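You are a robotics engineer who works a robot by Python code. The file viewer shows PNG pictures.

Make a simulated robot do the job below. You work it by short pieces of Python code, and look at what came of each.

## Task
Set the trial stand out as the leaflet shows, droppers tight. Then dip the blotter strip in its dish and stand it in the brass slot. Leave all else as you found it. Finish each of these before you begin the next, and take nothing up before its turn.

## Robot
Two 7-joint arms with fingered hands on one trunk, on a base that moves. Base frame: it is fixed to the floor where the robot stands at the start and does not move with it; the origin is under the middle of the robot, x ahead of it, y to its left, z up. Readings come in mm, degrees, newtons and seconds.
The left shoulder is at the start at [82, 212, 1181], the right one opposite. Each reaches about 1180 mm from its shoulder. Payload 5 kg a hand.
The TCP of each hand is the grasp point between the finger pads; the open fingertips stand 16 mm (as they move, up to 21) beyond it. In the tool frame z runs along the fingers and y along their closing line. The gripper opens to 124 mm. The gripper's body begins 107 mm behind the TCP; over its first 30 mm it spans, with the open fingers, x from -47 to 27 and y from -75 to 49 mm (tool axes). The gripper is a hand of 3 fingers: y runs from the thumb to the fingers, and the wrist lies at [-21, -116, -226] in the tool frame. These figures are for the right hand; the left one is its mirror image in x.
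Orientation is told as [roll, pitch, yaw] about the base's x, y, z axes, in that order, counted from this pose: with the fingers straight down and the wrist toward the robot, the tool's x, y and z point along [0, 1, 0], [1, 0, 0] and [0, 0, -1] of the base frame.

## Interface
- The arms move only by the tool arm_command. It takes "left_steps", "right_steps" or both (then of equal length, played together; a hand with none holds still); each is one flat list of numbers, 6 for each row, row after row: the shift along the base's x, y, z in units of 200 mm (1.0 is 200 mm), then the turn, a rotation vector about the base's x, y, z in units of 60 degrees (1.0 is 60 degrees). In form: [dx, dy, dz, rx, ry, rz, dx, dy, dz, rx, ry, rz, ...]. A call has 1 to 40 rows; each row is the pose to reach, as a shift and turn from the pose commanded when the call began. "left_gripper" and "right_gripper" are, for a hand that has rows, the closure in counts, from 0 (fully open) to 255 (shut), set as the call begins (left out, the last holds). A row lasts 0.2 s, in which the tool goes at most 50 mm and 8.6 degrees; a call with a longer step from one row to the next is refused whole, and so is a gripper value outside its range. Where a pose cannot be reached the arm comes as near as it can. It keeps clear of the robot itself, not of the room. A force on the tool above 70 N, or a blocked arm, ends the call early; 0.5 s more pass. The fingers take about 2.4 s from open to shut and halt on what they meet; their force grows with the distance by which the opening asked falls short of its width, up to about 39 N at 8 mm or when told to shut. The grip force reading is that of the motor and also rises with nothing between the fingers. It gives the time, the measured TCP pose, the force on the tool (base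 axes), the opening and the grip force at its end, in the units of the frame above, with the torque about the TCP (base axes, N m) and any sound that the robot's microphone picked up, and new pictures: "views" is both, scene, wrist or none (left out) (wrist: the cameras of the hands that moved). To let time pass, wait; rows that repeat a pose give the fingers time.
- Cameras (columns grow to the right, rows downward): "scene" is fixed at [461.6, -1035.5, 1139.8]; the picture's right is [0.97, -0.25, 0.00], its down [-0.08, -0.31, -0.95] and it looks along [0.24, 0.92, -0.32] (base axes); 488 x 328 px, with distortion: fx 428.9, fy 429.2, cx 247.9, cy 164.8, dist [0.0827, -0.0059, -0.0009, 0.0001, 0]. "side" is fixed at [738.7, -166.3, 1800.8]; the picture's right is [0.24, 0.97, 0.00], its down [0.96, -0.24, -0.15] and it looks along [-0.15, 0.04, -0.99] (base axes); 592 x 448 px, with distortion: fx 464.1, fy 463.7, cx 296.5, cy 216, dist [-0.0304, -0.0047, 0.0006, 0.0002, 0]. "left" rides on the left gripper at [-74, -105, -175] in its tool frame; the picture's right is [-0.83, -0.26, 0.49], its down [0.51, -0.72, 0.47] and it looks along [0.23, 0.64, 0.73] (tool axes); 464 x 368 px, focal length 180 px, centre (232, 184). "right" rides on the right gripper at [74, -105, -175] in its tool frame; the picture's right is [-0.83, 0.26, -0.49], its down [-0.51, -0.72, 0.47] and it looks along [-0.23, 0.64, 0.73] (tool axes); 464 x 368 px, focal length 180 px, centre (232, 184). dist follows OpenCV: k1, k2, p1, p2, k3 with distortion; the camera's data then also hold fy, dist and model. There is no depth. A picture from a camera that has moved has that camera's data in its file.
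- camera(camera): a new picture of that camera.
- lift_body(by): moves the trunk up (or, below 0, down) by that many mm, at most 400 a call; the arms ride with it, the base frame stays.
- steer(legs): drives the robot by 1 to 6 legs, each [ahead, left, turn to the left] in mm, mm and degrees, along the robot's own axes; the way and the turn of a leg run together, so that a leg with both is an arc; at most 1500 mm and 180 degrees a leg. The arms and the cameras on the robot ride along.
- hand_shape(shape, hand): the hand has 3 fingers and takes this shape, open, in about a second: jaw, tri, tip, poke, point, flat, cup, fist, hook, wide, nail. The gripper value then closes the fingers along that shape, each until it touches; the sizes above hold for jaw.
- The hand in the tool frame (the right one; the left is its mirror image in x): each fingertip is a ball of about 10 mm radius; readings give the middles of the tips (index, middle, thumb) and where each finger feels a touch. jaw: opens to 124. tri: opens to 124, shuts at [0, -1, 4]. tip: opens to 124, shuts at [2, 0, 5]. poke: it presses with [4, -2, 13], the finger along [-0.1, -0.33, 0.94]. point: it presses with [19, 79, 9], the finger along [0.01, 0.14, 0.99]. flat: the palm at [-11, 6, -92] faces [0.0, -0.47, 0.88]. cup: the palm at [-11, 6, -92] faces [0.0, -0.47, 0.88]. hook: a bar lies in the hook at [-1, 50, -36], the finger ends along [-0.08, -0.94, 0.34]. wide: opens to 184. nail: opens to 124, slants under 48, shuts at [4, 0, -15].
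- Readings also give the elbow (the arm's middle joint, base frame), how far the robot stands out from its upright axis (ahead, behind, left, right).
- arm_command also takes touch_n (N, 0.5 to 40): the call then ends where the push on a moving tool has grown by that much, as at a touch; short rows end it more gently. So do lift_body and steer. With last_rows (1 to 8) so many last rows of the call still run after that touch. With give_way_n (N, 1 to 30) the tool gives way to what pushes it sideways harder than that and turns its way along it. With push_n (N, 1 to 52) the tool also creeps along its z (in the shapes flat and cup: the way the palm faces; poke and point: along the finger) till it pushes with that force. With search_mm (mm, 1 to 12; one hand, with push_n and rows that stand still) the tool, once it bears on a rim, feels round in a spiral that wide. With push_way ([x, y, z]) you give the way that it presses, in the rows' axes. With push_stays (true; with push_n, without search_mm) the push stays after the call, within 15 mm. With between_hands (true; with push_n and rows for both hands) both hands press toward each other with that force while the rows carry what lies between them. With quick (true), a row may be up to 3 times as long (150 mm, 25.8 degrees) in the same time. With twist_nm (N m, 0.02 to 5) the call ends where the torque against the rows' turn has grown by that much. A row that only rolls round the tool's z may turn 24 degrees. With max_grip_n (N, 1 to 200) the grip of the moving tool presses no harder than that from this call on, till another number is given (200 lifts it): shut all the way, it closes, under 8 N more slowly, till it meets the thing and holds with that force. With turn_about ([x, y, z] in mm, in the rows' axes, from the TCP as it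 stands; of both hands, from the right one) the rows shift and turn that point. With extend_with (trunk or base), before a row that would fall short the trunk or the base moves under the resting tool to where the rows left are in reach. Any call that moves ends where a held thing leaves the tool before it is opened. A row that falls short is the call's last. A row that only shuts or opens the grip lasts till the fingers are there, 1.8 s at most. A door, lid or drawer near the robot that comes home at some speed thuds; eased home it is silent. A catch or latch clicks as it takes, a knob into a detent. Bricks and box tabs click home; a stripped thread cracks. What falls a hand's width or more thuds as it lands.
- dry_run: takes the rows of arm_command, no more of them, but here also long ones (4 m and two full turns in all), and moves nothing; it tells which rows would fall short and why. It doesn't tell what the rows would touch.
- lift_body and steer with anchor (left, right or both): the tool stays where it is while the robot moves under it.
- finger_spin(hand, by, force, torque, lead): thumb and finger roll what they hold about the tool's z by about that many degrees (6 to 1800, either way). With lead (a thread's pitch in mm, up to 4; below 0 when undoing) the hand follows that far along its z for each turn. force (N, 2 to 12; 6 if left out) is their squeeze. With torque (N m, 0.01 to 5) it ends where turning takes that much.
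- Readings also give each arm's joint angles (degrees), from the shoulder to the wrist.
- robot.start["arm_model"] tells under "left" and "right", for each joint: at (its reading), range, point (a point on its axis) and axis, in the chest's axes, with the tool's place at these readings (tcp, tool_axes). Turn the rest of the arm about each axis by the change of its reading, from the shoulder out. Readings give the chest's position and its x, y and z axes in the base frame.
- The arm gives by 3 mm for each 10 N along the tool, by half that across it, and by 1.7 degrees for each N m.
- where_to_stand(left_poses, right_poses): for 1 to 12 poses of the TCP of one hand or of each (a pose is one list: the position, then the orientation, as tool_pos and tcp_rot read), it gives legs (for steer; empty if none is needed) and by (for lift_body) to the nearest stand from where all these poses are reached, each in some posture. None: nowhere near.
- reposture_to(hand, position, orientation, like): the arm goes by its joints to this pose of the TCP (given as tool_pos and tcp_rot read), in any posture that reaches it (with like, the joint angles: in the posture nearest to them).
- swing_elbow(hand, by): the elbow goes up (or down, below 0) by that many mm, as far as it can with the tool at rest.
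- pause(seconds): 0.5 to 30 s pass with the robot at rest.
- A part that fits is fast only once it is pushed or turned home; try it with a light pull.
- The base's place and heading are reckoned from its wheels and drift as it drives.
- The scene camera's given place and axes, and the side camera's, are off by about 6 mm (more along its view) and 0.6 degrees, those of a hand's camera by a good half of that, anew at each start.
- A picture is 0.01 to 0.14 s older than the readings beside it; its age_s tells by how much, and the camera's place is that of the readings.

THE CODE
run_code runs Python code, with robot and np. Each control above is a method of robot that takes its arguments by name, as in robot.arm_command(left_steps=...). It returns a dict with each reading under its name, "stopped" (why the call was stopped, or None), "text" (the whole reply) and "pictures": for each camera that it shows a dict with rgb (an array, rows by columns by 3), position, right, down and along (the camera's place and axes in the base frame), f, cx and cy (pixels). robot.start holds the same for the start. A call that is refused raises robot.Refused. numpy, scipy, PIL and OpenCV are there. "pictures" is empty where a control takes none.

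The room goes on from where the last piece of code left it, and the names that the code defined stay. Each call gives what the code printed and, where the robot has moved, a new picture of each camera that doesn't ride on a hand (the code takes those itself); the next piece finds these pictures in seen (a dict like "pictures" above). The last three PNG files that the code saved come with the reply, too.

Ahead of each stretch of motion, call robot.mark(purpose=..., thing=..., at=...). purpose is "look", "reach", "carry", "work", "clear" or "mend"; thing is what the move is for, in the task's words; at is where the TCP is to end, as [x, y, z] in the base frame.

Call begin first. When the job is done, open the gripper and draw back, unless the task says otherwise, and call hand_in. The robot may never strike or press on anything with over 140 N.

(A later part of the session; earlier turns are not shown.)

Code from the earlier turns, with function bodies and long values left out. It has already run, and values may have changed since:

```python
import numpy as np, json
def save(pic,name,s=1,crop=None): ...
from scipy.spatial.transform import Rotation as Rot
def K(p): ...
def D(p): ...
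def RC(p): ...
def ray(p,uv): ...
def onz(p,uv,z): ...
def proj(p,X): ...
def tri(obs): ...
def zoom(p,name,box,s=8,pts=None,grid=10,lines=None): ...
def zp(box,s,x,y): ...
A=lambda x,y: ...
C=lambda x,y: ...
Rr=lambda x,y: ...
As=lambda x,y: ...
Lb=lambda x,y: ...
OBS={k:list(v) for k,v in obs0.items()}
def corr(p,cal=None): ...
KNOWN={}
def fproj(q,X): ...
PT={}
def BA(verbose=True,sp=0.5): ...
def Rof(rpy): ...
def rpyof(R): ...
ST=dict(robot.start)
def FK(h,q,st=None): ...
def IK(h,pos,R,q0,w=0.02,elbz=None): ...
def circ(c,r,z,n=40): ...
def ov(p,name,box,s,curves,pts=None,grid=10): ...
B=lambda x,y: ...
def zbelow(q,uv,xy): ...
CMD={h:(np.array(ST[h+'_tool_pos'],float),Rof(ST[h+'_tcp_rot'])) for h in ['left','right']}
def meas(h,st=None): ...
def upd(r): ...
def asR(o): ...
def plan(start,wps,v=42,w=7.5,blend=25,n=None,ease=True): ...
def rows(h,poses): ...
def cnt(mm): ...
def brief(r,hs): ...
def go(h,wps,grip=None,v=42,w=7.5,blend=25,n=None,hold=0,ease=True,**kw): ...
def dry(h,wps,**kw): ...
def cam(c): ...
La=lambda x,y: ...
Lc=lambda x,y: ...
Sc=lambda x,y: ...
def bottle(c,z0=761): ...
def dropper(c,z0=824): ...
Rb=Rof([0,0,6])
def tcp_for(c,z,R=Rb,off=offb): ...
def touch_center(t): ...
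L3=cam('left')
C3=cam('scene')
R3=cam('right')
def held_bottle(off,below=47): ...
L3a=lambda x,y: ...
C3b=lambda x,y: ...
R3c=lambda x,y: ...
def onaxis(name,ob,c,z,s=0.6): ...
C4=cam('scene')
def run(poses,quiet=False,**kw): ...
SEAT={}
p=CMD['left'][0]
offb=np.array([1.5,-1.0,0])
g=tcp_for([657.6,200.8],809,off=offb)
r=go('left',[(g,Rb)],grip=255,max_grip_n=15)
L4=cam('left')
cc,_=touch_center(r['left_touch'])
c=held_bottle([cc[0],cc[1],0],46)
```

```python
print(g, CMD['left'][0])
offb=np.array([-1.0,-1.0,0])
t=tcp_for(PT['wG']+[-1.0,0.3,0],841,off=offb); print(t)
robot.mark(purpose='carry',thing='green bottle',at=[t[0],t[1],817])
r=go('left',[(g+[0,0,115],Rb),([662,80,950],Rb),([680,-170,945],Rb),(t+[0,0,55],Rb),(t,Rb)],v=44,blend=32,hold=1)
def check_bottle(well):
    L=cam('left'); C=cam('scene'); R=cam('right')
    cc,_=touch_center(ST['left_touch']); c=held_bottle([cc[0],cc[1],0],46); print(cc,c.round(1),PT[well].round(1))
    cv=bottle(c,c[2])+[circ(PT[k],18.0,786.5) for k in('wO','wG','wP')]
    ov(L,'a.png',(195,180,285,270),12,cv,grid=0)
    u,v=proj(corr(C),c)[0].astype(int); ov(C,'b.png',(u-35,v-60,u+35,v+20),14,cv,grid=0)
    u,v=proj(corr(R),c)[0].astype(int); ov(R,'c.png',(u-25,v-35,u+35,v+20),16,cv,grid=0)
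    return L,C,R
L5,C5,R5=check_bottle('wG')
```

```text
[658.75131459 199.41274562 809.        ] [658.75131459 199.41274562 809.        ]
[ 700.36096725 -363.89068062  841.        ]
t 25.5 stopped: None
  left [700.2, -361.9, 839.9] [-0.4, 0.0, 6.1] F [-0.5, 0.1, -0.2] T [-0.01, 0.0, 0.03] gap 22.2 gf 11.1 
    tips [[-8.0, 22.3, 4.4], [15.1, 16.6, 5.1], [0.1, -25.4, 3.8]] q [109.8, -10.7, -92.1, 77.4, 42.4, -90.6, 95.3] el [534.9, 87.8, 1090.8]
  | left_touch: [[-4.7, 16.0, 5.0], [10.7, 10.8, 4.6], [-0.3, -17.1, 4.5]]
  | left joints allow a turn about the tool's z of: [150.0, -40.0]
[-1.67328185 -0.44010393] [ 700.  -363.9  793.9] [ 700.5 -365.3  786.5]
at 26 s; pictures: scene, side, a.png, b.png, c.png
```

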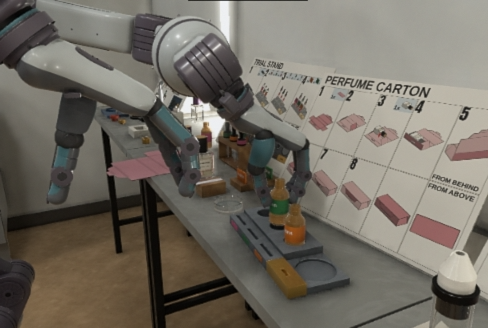

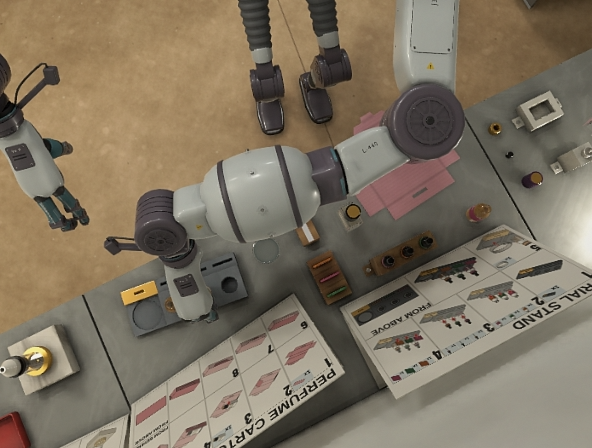

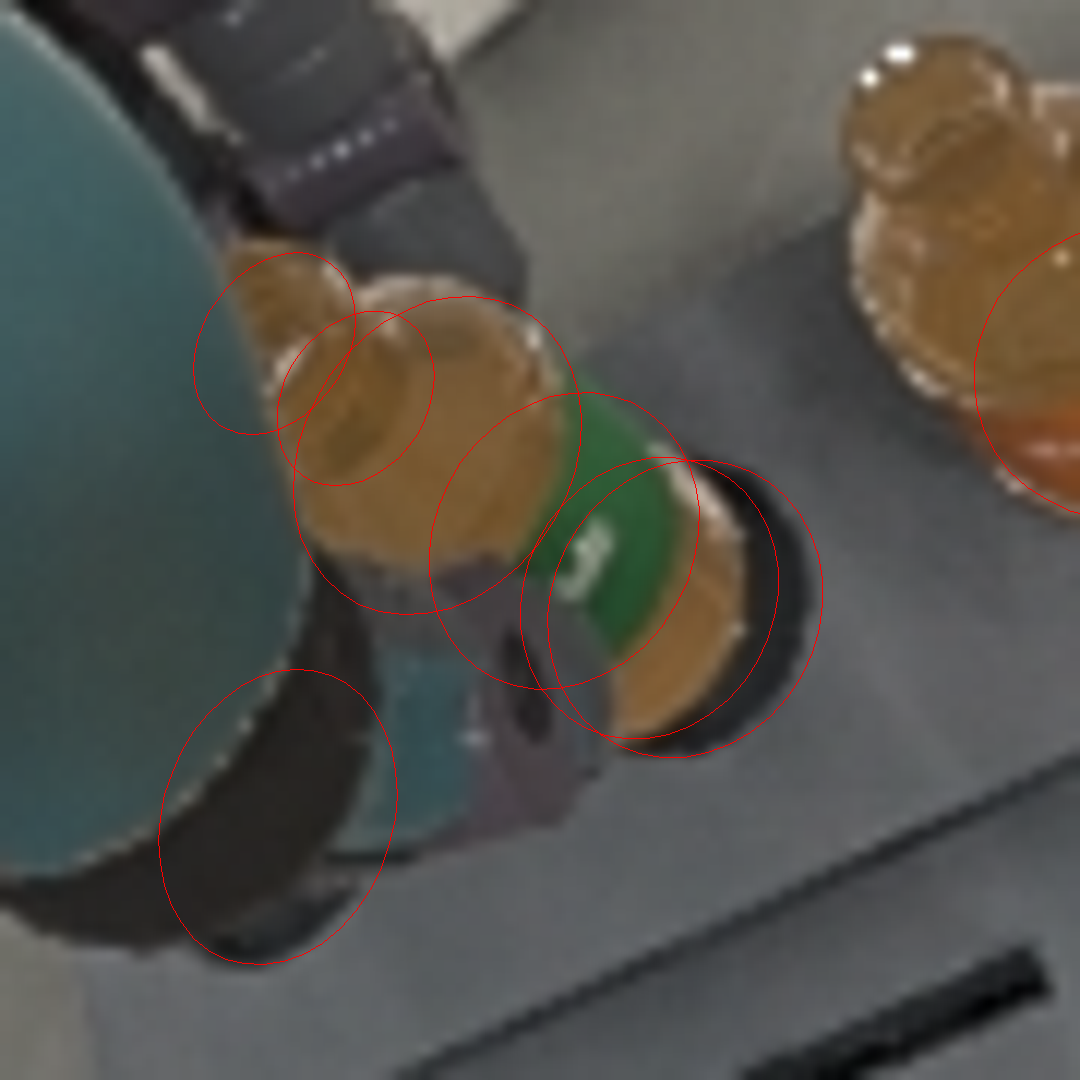

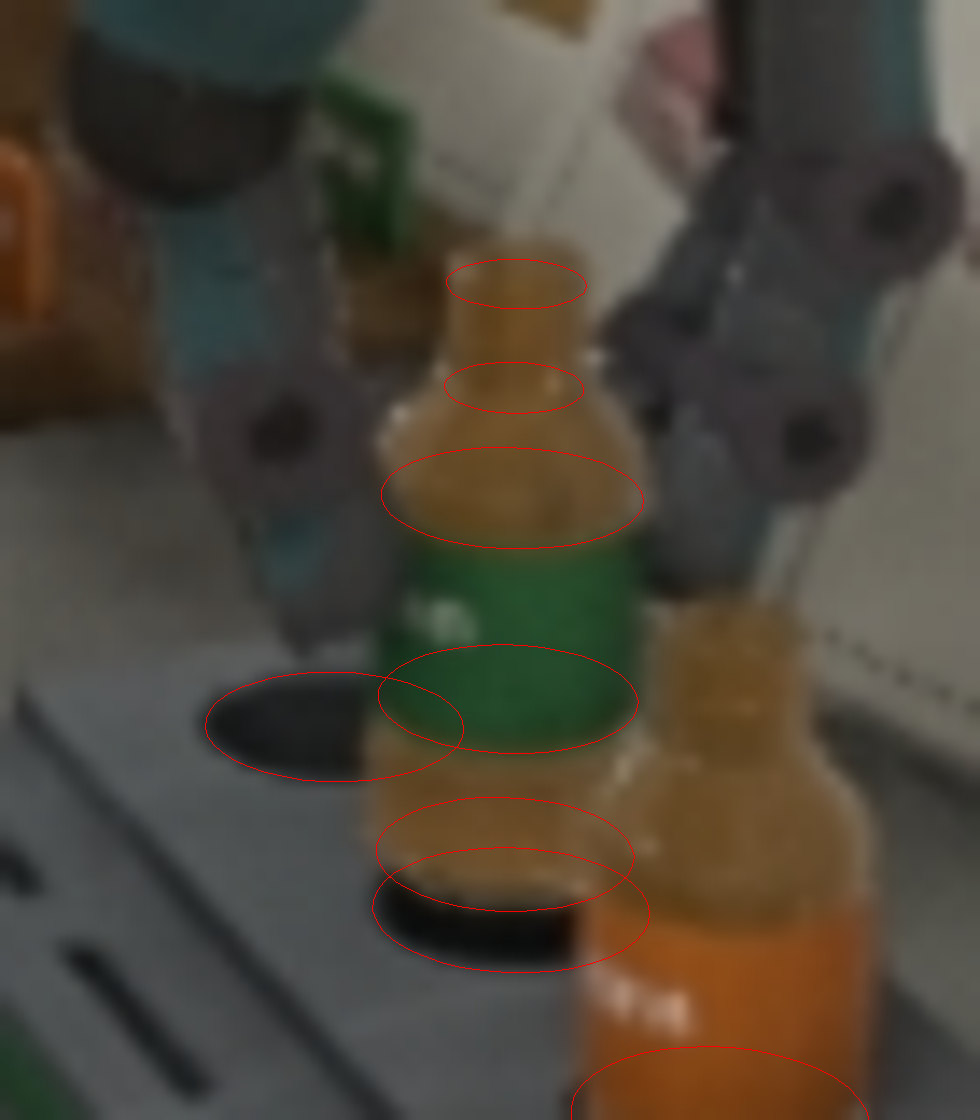

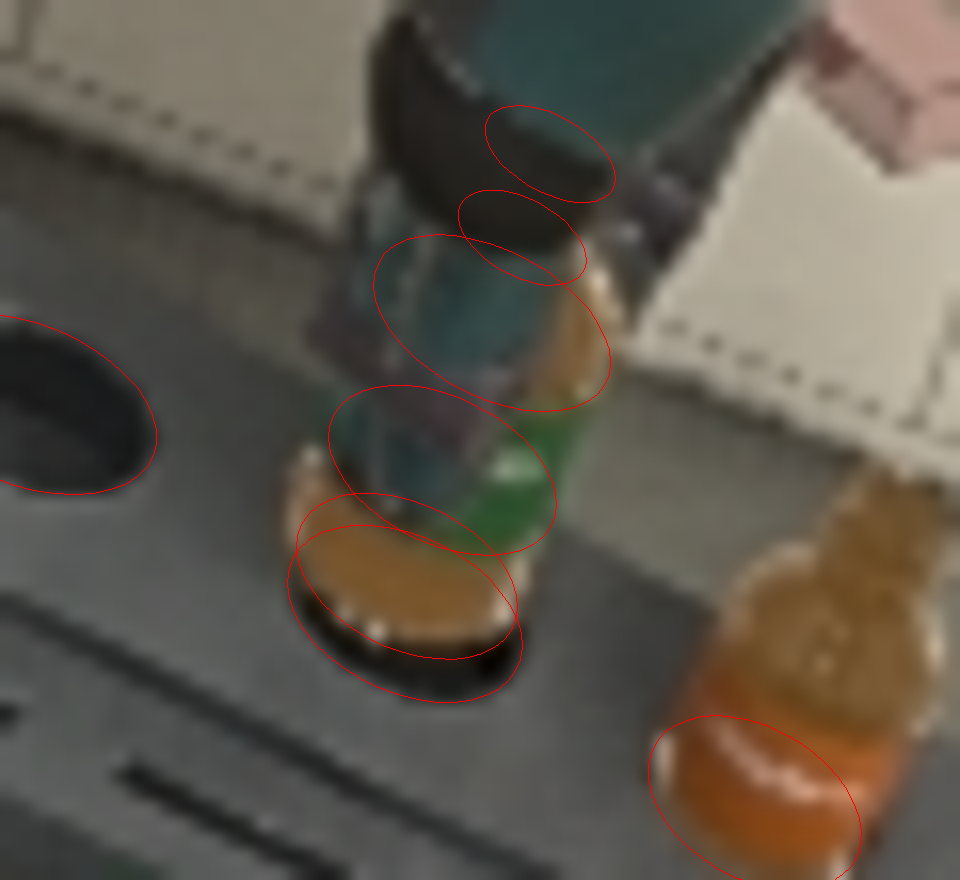

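```python
p=CMD['left'][0]+[1.2,-2.0,0]
r=go('left',[(p+[0,0,-2],Rb),([p[0],p[1],812],Rb)],n=7,blend=1,ease=False,touch_n=4)
cc,_=touch_center(r['left_touch']); SEAT['G']=held_bottle([cc[0],cc[1],0],46); print(SEAT, CMD['left'][0])
```

```text
t 27.6 stopped: stopped in row 7 (left hand): the force on the tool changed by as much as was asked; the commanded pose now lies on the row's line, as far along as the tool got
  left [701.2, -364.5, 815.8] [-0.4, 0.0, 6.1] F [-0.1, 0.0, 0.8] T [-0.01, -0.01, -0.01] gap 23.0 gf 12.8 
    tips [[-8.4, 21.0, 5.5], [15.0, 15.8, 4.1], [-1.1, -24.8, 3.9]] q [108.0, -11.2, -93.0, 75.9, 40.7, -89.3, 95.3] el [534.5, 81.8, 1077.2]
  | left_touch: [[-4.9, 16.0, 5.0], [10.8, 11.8, 4.4], [-0.2, -16.4, 4.1]]
  | left joints allow a turn about the tool's z of: [150.0, -40.0]
  | stopped in row 7 (left hand): the force on the tool changed by as much as was asked; the commanded pose now lies on the row's line, as far along as the tool got
{'O': array([ 707.0720318 , -425.83105069,  771.20381125]), 'G': array([ 701.37450275, -365.56079139,  769.80637235])} [ 701.56096725 -365.89068062  815.86645892]
at 28 s; pictures: scene, side
```

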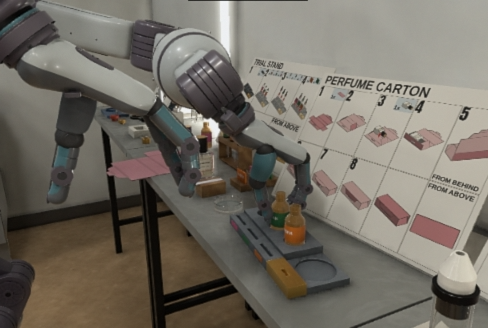

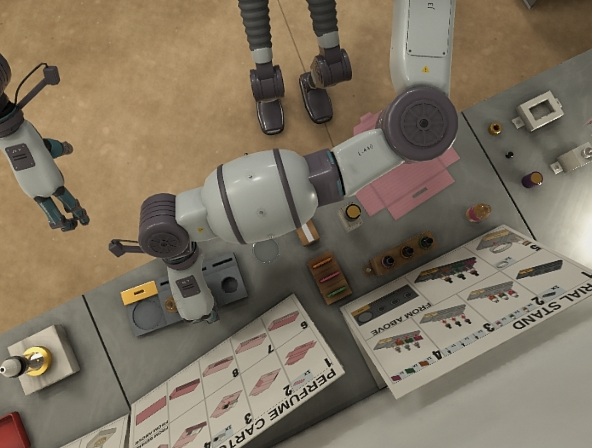

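```python
p=CMD['left'][0]
robot.mark(purpose='clear',thing='green bottle',at=(p+[0,0,85]).tolist())
r=go('left',[(p,Rb)],grip=cnt(52),quiet=True)
g=tcp_for([674.3,266.2],809,off=np.array([1.0,-1.0,0]))-[1.8,2.0,0]
robot.mark(purpose='reach',thing='pink bottle',at=g.tolist())
r=go('left',[(p+[0,0,85],Rb),([672,-150,920],Rb),([660,140,920],Rb),(g+[0,0,85],Rb),(g,Rb)],v=44,blend=28)
r=go('left',[(g,Rb)],grip=255,max_grip_n=15)
cc,rr=touch_center(r['left_touch']); print(cc,rr,held_bottle([cc[0],cc[1],0],46))
if len(r['left_touch'])==3 and 15<rr<19:
    t=tcp_for(PT['wP']+[0.5,-1.8,0],841,off=np.array([cc[0]*.7,-1,0])); print(t)
    robot.mark(purpose='carry',thing='pink bottle',at=[t[0],t[1],817])
    r=go('left',[(g+[-3,0,115],Rb),([662,120,950],Rb),([675,-130,945],Rb),(t+[0,0,55],Rb),(t,Rb)],v=44,blend=32,hold=1)
    L6,C6,R6=check_bottle('wP')
```

```text
t 33.7 stopped: None
  left [673.4, 263.6, 809.2] [-0.4, 0.1, 6.1] F [-0.5, -0.2, 0.4] T [-0.01, 0.02, -0.01] gap 51.2 gf 0.0 
    tips [[-8.7, 35.7, 5.9], [16.2, 36.1, 4.6], [-0.1, -37.2, 3.7]] q [103.6, 65.2, -89.8, 123.4, 39.1, -68.0, 75.5] el [306.2, 630.2, 1111.9]
  | left joints allow a turn about the tool's z of: [230.0, -100.0]
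t 35.2 stopped: None
  left [673.5, 263.5, 809.6] [-0.4, 0.0, 6.1] F [0.3, 0.3, 0.1] T [0.0, 0.01, -0.03] gap 26.6 gf 10.4 
    tips [[-9.6, 22.1, 4.8], [15.1, 21.6, 5.5], [-0.4, -25.3, 3.3]] q [103.6, 65.2, -89.8, 123.5, 39.1, -68.0, 75.6] el [306.2, 630.2, 1111.9]
  | left_mean force: [-0.19, -0.08, -0.13]
  | left_touch: [[-5.1, 15.1, 5.5], [10.0, 14.0, 5.3], [0.9, -16.2, 3.7]]
  | right_mean force: [0.0, 0.1, -0.14]
  | left joints allow a turn about the tool's z of: [230.0, -100.0]
[1.39885952 0.12070789] 16.328330195969517 [673.50550498 264.58441244 763.59135519]
[ 696.45617947 -308.256041    841.        ]
t 39.7 stopped: None
  left [697.1, -307.0, 842.3] [-0.3, 0.0, 6.1] F [0.5, 0.3, -0.7] T [0.02, 0.0, 0.02] gap 22.6 gf 14.8 
    tips [[-9.1, 20.9, 4.8], [15.7, 20.0, 4.2], [0.6, -22.3, 3.9]] q [109.9, -3.9, -91.9, 86.1, 42.2, -92.2, 96.4] el [549.7, 142.7, 1089.0]
  | left_touch: [[-6.1, 15.3, 5.5], [11.0, 14.1, 3.7], [0.5, -15.0, 2.8]]
  | left joints allow a turn about the tool's z of: [180.0, -70.0]
[1.4945934  1.08545599] [ 698.  -305.6  796.3] [ 694.9 -305.6  785.9]
at 40 s; pictures: scene, side, a.png, b.png, c.png
```

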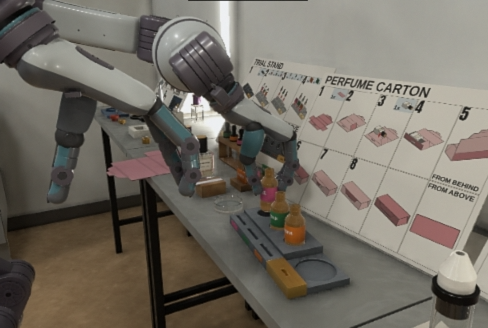

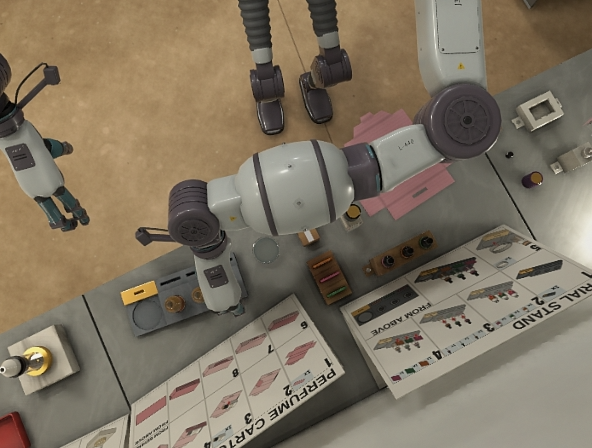

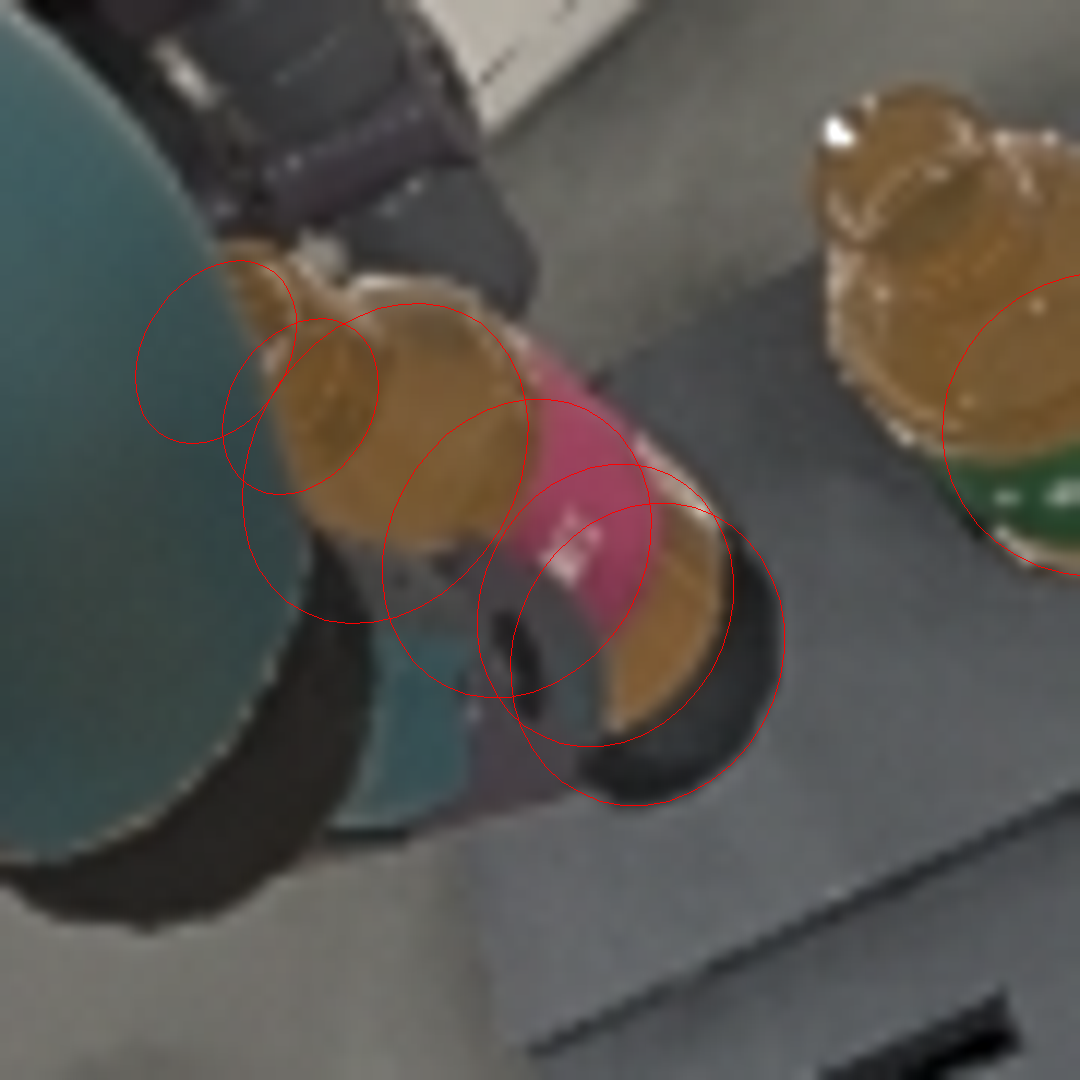

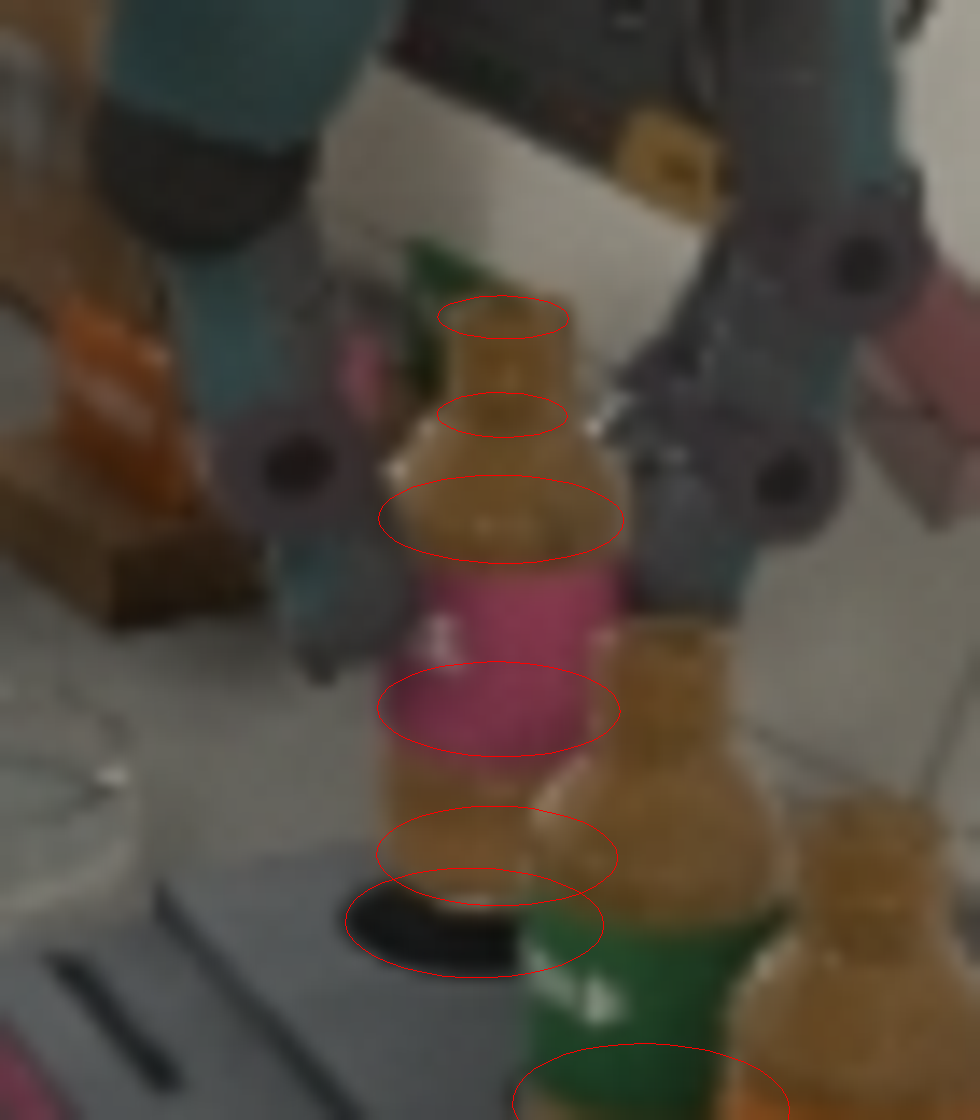

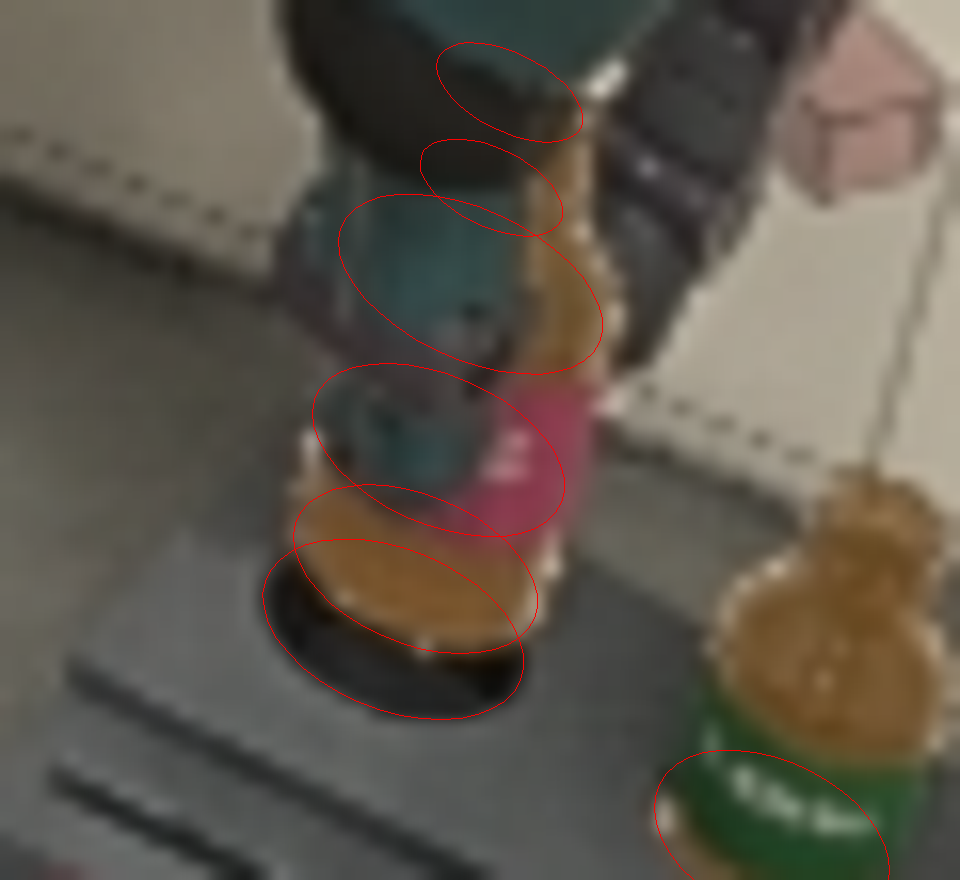

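```python
p=CMD['left'][0]+[-3.6,0.7,0]
r=go('left',[(p+[0,0,-3],Rb),([p[0],p[1],811],Rb)],n=7,blend=1,ease=False,touch_n=4)
cc,_=touch_center(r['left_touch']); SEAT['P']=held_bottle([cc[0],cc[1],0],46); print(SEAT, CMD['left'][0])
```

```text
t 41.7 stopped: stopped in row 7 (left hand): the force on the tool changed by as much as was asked; the commanded pose now lies on the row's line, as far along as the tool got
  left [692.2, -307.5, 817.0] [-0.4, 0.0, 6.1] F [-0.4, 0.3, -0.9] T [-0.03, 0.0, 0.0] gap 22.6 gf 15.0 
    tips [[-9.1, 20.9, 4.8], [15.7, 20.0, 4.2], [0.6, -22.3, 3.9]] q [108.3, -3.9, -93.4, 85.9, 40.7, -91.0, 97.5] el [546.7, 144.8, 1073.2]
  | left_touch: [[-5.6, 16.0, 5.2], [11.2, 14.5, 4.1], [-0.2, -14.5, 4.5]]
  | left joints allow a turn about the tool's z of: [180.0, -70.0]
  | stopped in row 7 (left hand): the force on the tool changed by as much as was asked; the commanded pose now lies on the row's line, as far along as the tool got
{'O': array([ 707.0720318 , -425.83105069,  771.20381125]), 'G': array([ 701.37450275, -365.56079139,  769.80637235]), 'P': array([ 693.60040395, -306.08825497,  770.99011772])} [ 692.85617947 -307.556041    816.89422658]
at 42 s; pictures: scene, side
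```

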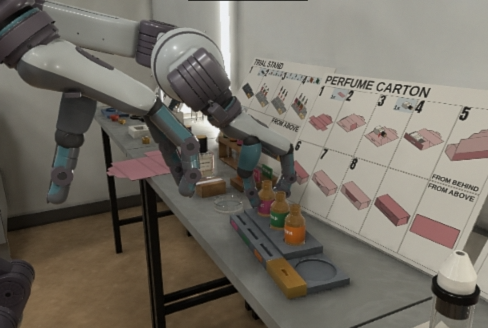

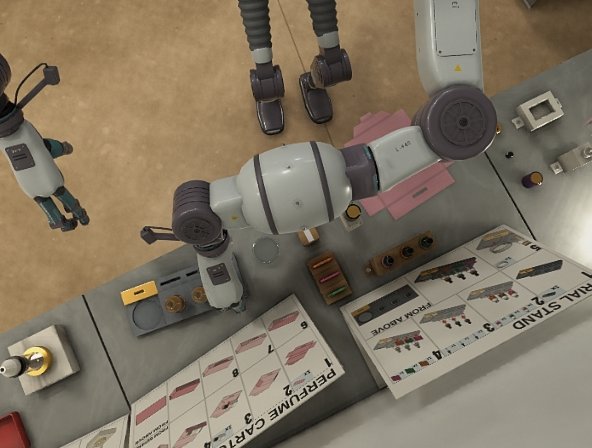

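```python
p=CMD['left'][0]
robot.mark(purpose='clear',thing='pink bottle',at=[700,40,925])
r=go('left',[(p,Rb)],grip=cnt(52),quiet=True)
r=go('left',[(p+[0,0,85],Rb),([690,-150,925],Rb),([705,55,925],Rof([0,0,12]))],v=44,blend=28)
robot.mark(purpose='reach',thing='orange dropper',at=[720,77,842])
r=upd(robot.hand_shape(shape='tip',hand='left')); brief(r,['left'])
r=upd(robot.hand_shape(shape='tip',hand='right')); brief(r,['right'])
L7=cam('left'); C7=cam('scene'); S7=cam('side'); R7=cam('right')
save(L7,'a.png',3); zoom(C7,'b.png',(30,60,330,280),5); zoom(S7,'c.png',(110,230,290,350),8)
```

```text
t 46.4 stopped: None
  left [705.7, 54.7, 923.8] [0.0, 0.0, 11.9] F [1.0, 0.2, -0.6] T [0.0, 0.01, -0.04] gap 52.2 gf 0.0 
    tips [[-8.0, 36.3, 5.0], [15.2, 36.3, 4.3], [0.3, -36.7, 2.3]] q [113.3, 38.5, -85.8, 118.7, 47.4, -92.8, 90.1] el [476.8, 483.6, 1134.7]
  | left joints allow a turn about the tool's z of: [250.0, -110.0]
t 47.3 stopped: None
  left [705.6, 54.9, 924.1] [0.0, -0.1, 12.0] F [0.2, 0.8, 0.0] T [-0.04, -0.02, -0.02] gap 116.3 gf 0.0 
    tips [[-0.1, 68.9, 3.6], [12.1, -5.4, -53.3], [0.8, -71.1, 1.9]] q [113.3, 38.5, -85.8, 118.7, 47.4, -92.9, 90.1] el [476.8, 483.6, 1134.7]
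t 48.7 stopped: None
  right [445.4, -531.2, 950.8] [0.1, 0.0, -0.1] F [-0.3, 0.6, -0.8] T [0.01, 0.01, 0.0] gap 116.1 gf 0.0 
    tips [[-0.2, 71.6, 3.0], [-12.8, -4.5, -55.1], [-0.2, -71.9, 2.1]] q [40.8, 137.4, -49.6, 134.8, 32.6, -4.6, 86.0] el [46.5, -557.6, 1517.6]
at 52 s; pictures: scene, side, a.png, b.png, c.png
```

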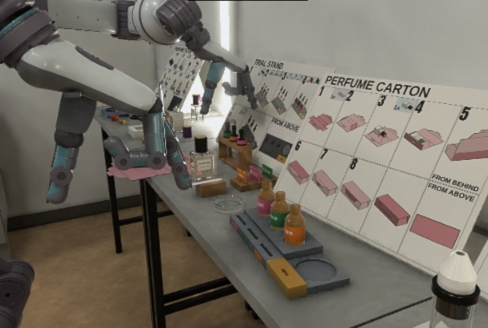

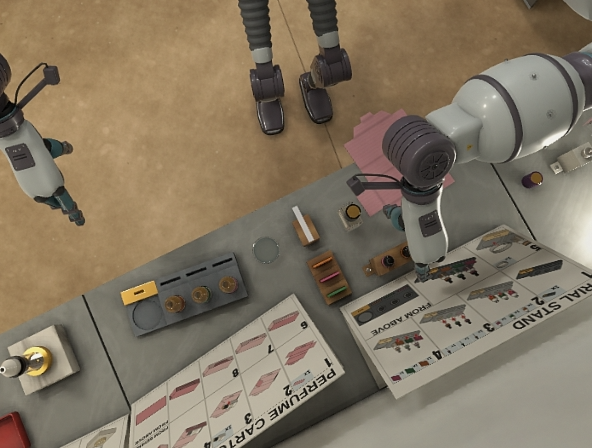

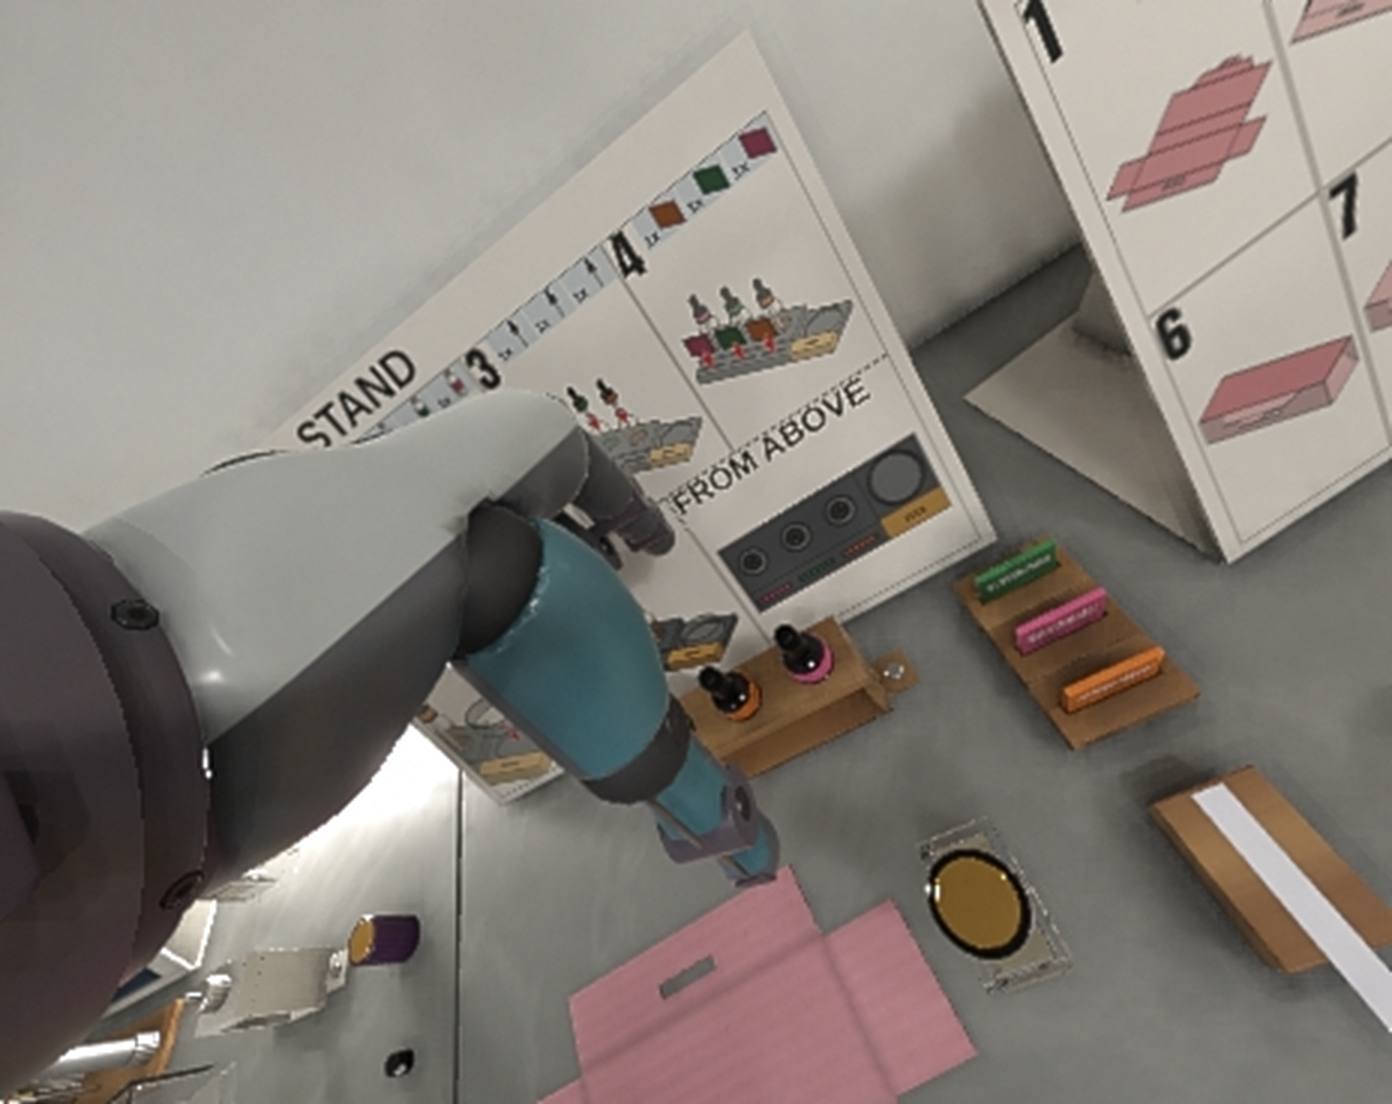

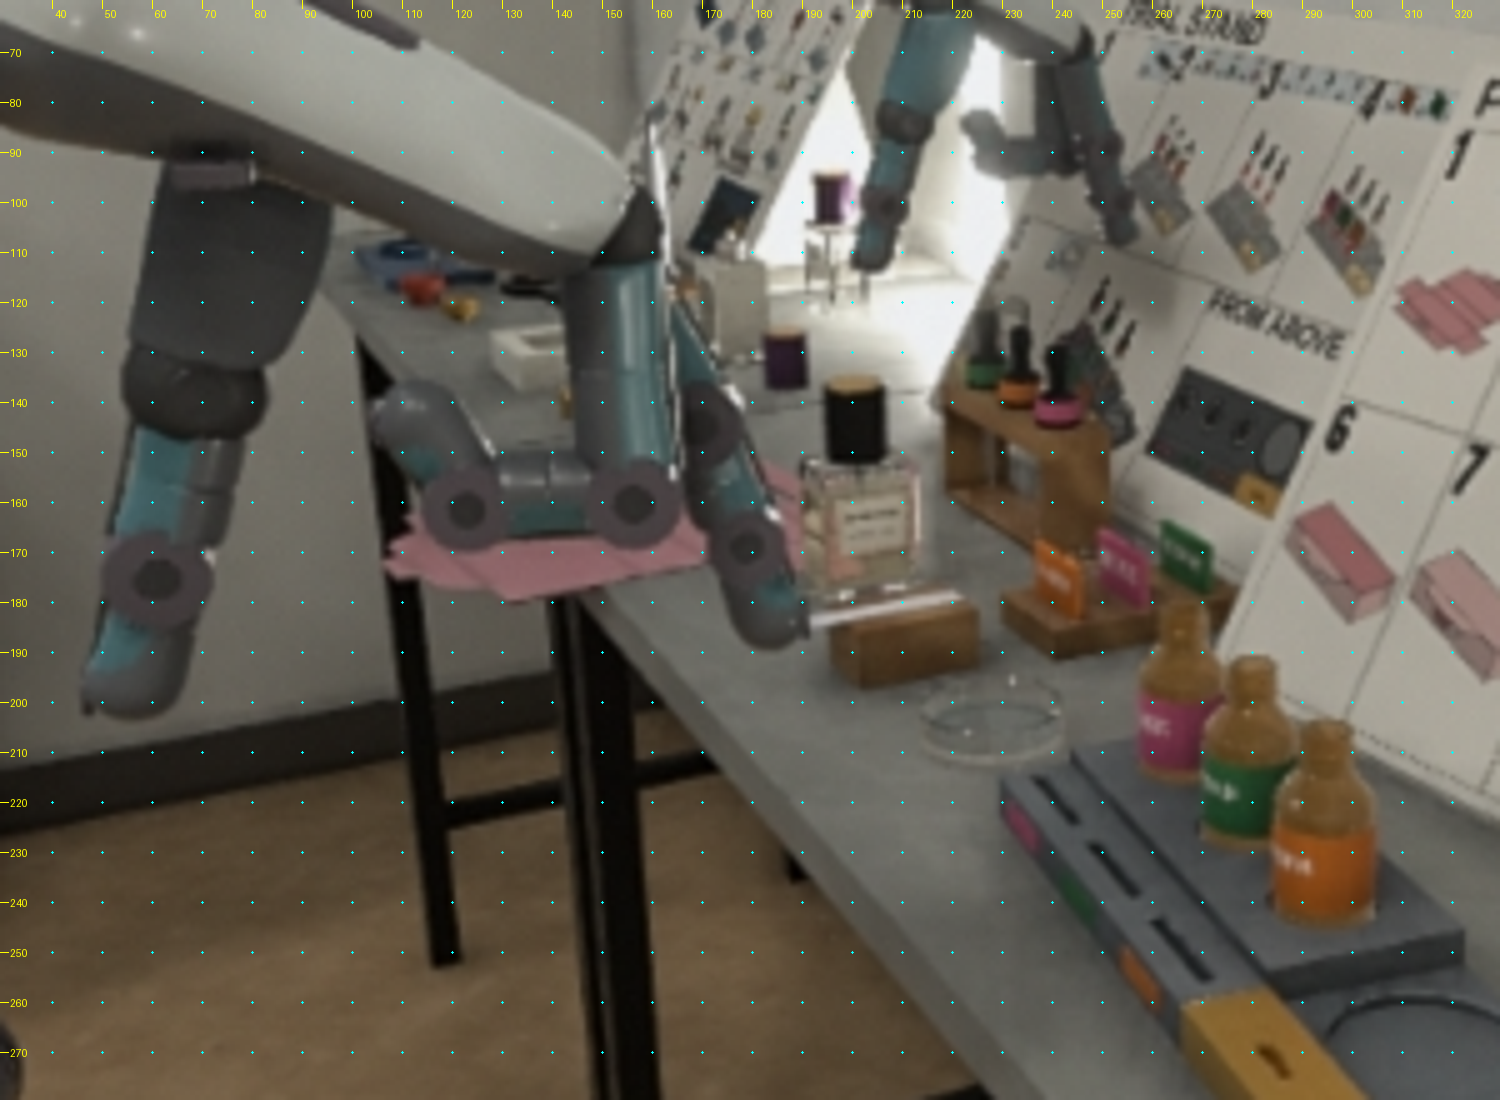

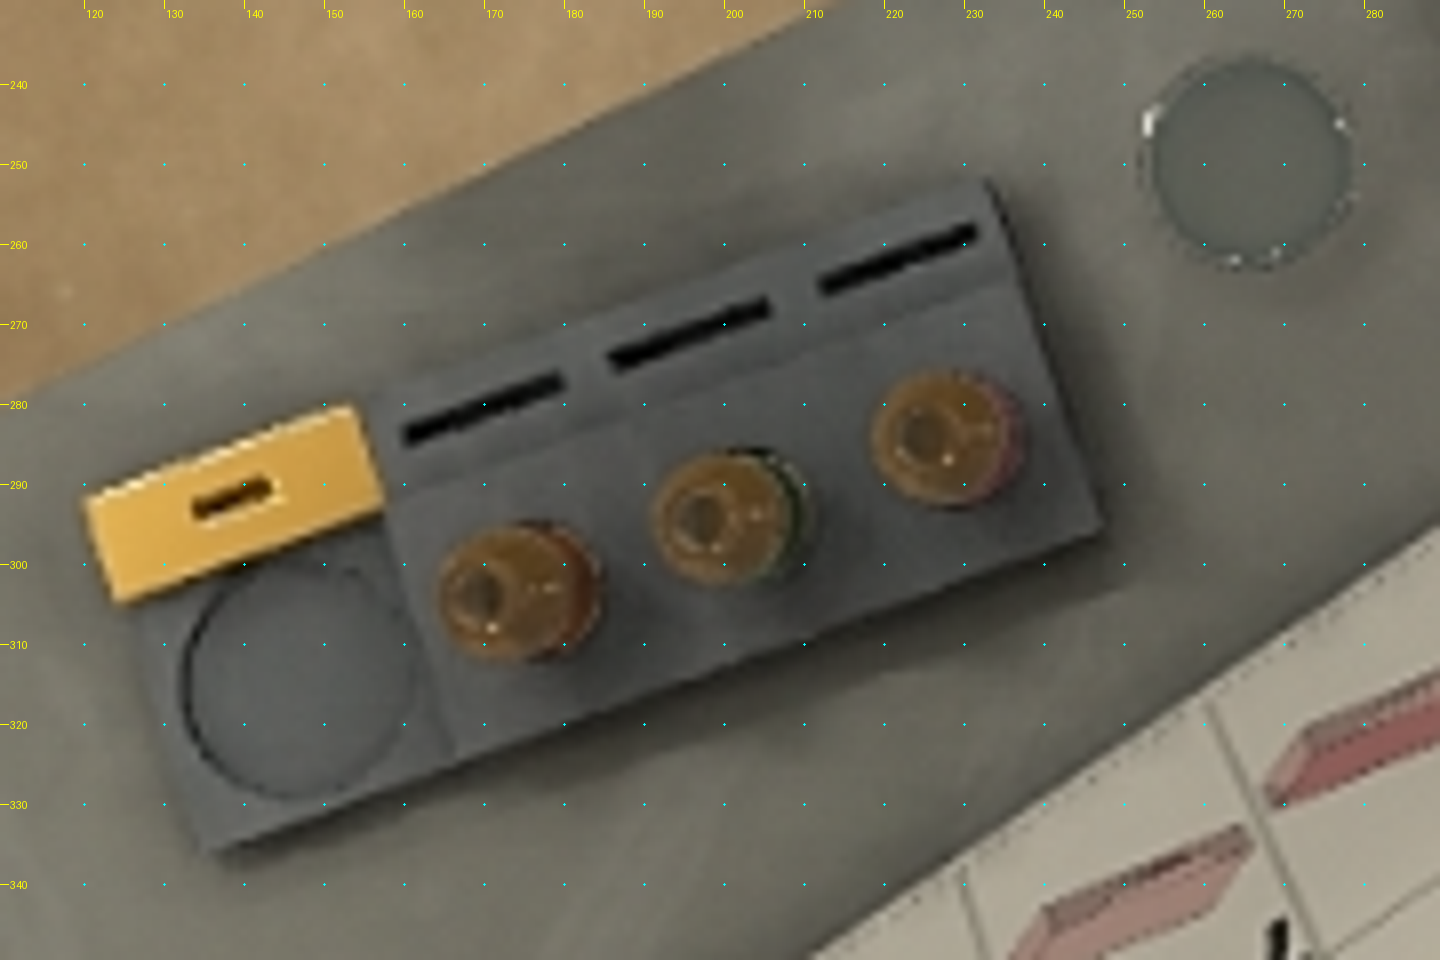

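```python
def on_tool_plane(pic,uv,h,x,st=None):
    p,R=meas(h,st); o,d=ray(corr(pic),uv); o=R.T@(o-p); d=R.T@d; return o+d*(x-o[0])/d[0]
for nm,xy,x in [('mDIP',(468,510),-23),('mDIPlow',(468,552),-23),('mPIP',(633,503),-23),('mtip',(415,420),-13),('itip',(772,615),0),('itiplow',(772,650),0),('ttip',(135,678),0),('ttiplow',(135,720),0)]:
    print(nm,on_tool_plane(C7,zp((30,60),5,*xy),'right',x).round(1))
zoom(L7,'a.png',(220,195,320,265),14,grid=10)
zoom(C7,'b.png',(245,170,315,250),16,grid=10)
zoom(R7,'c.png',(135,75,225,150),15,grid=10)
```

```text
mDIP [-23.    2.6 -40. ]
mDIPlow [-23.    1.7 -30.1]
mPIP [-23.   38.5 -38.6]
mtip [-13.   -7.1 -58.9]
itip [ 0.  70.8  0.7]
itiplow [ 0.  70.4 10. ]
ttip [  0.  -74.    1.3]
ttiplow [  0.  -75.4  11.7]
at 52 s; pictures: a.png, b.png, c.png
```

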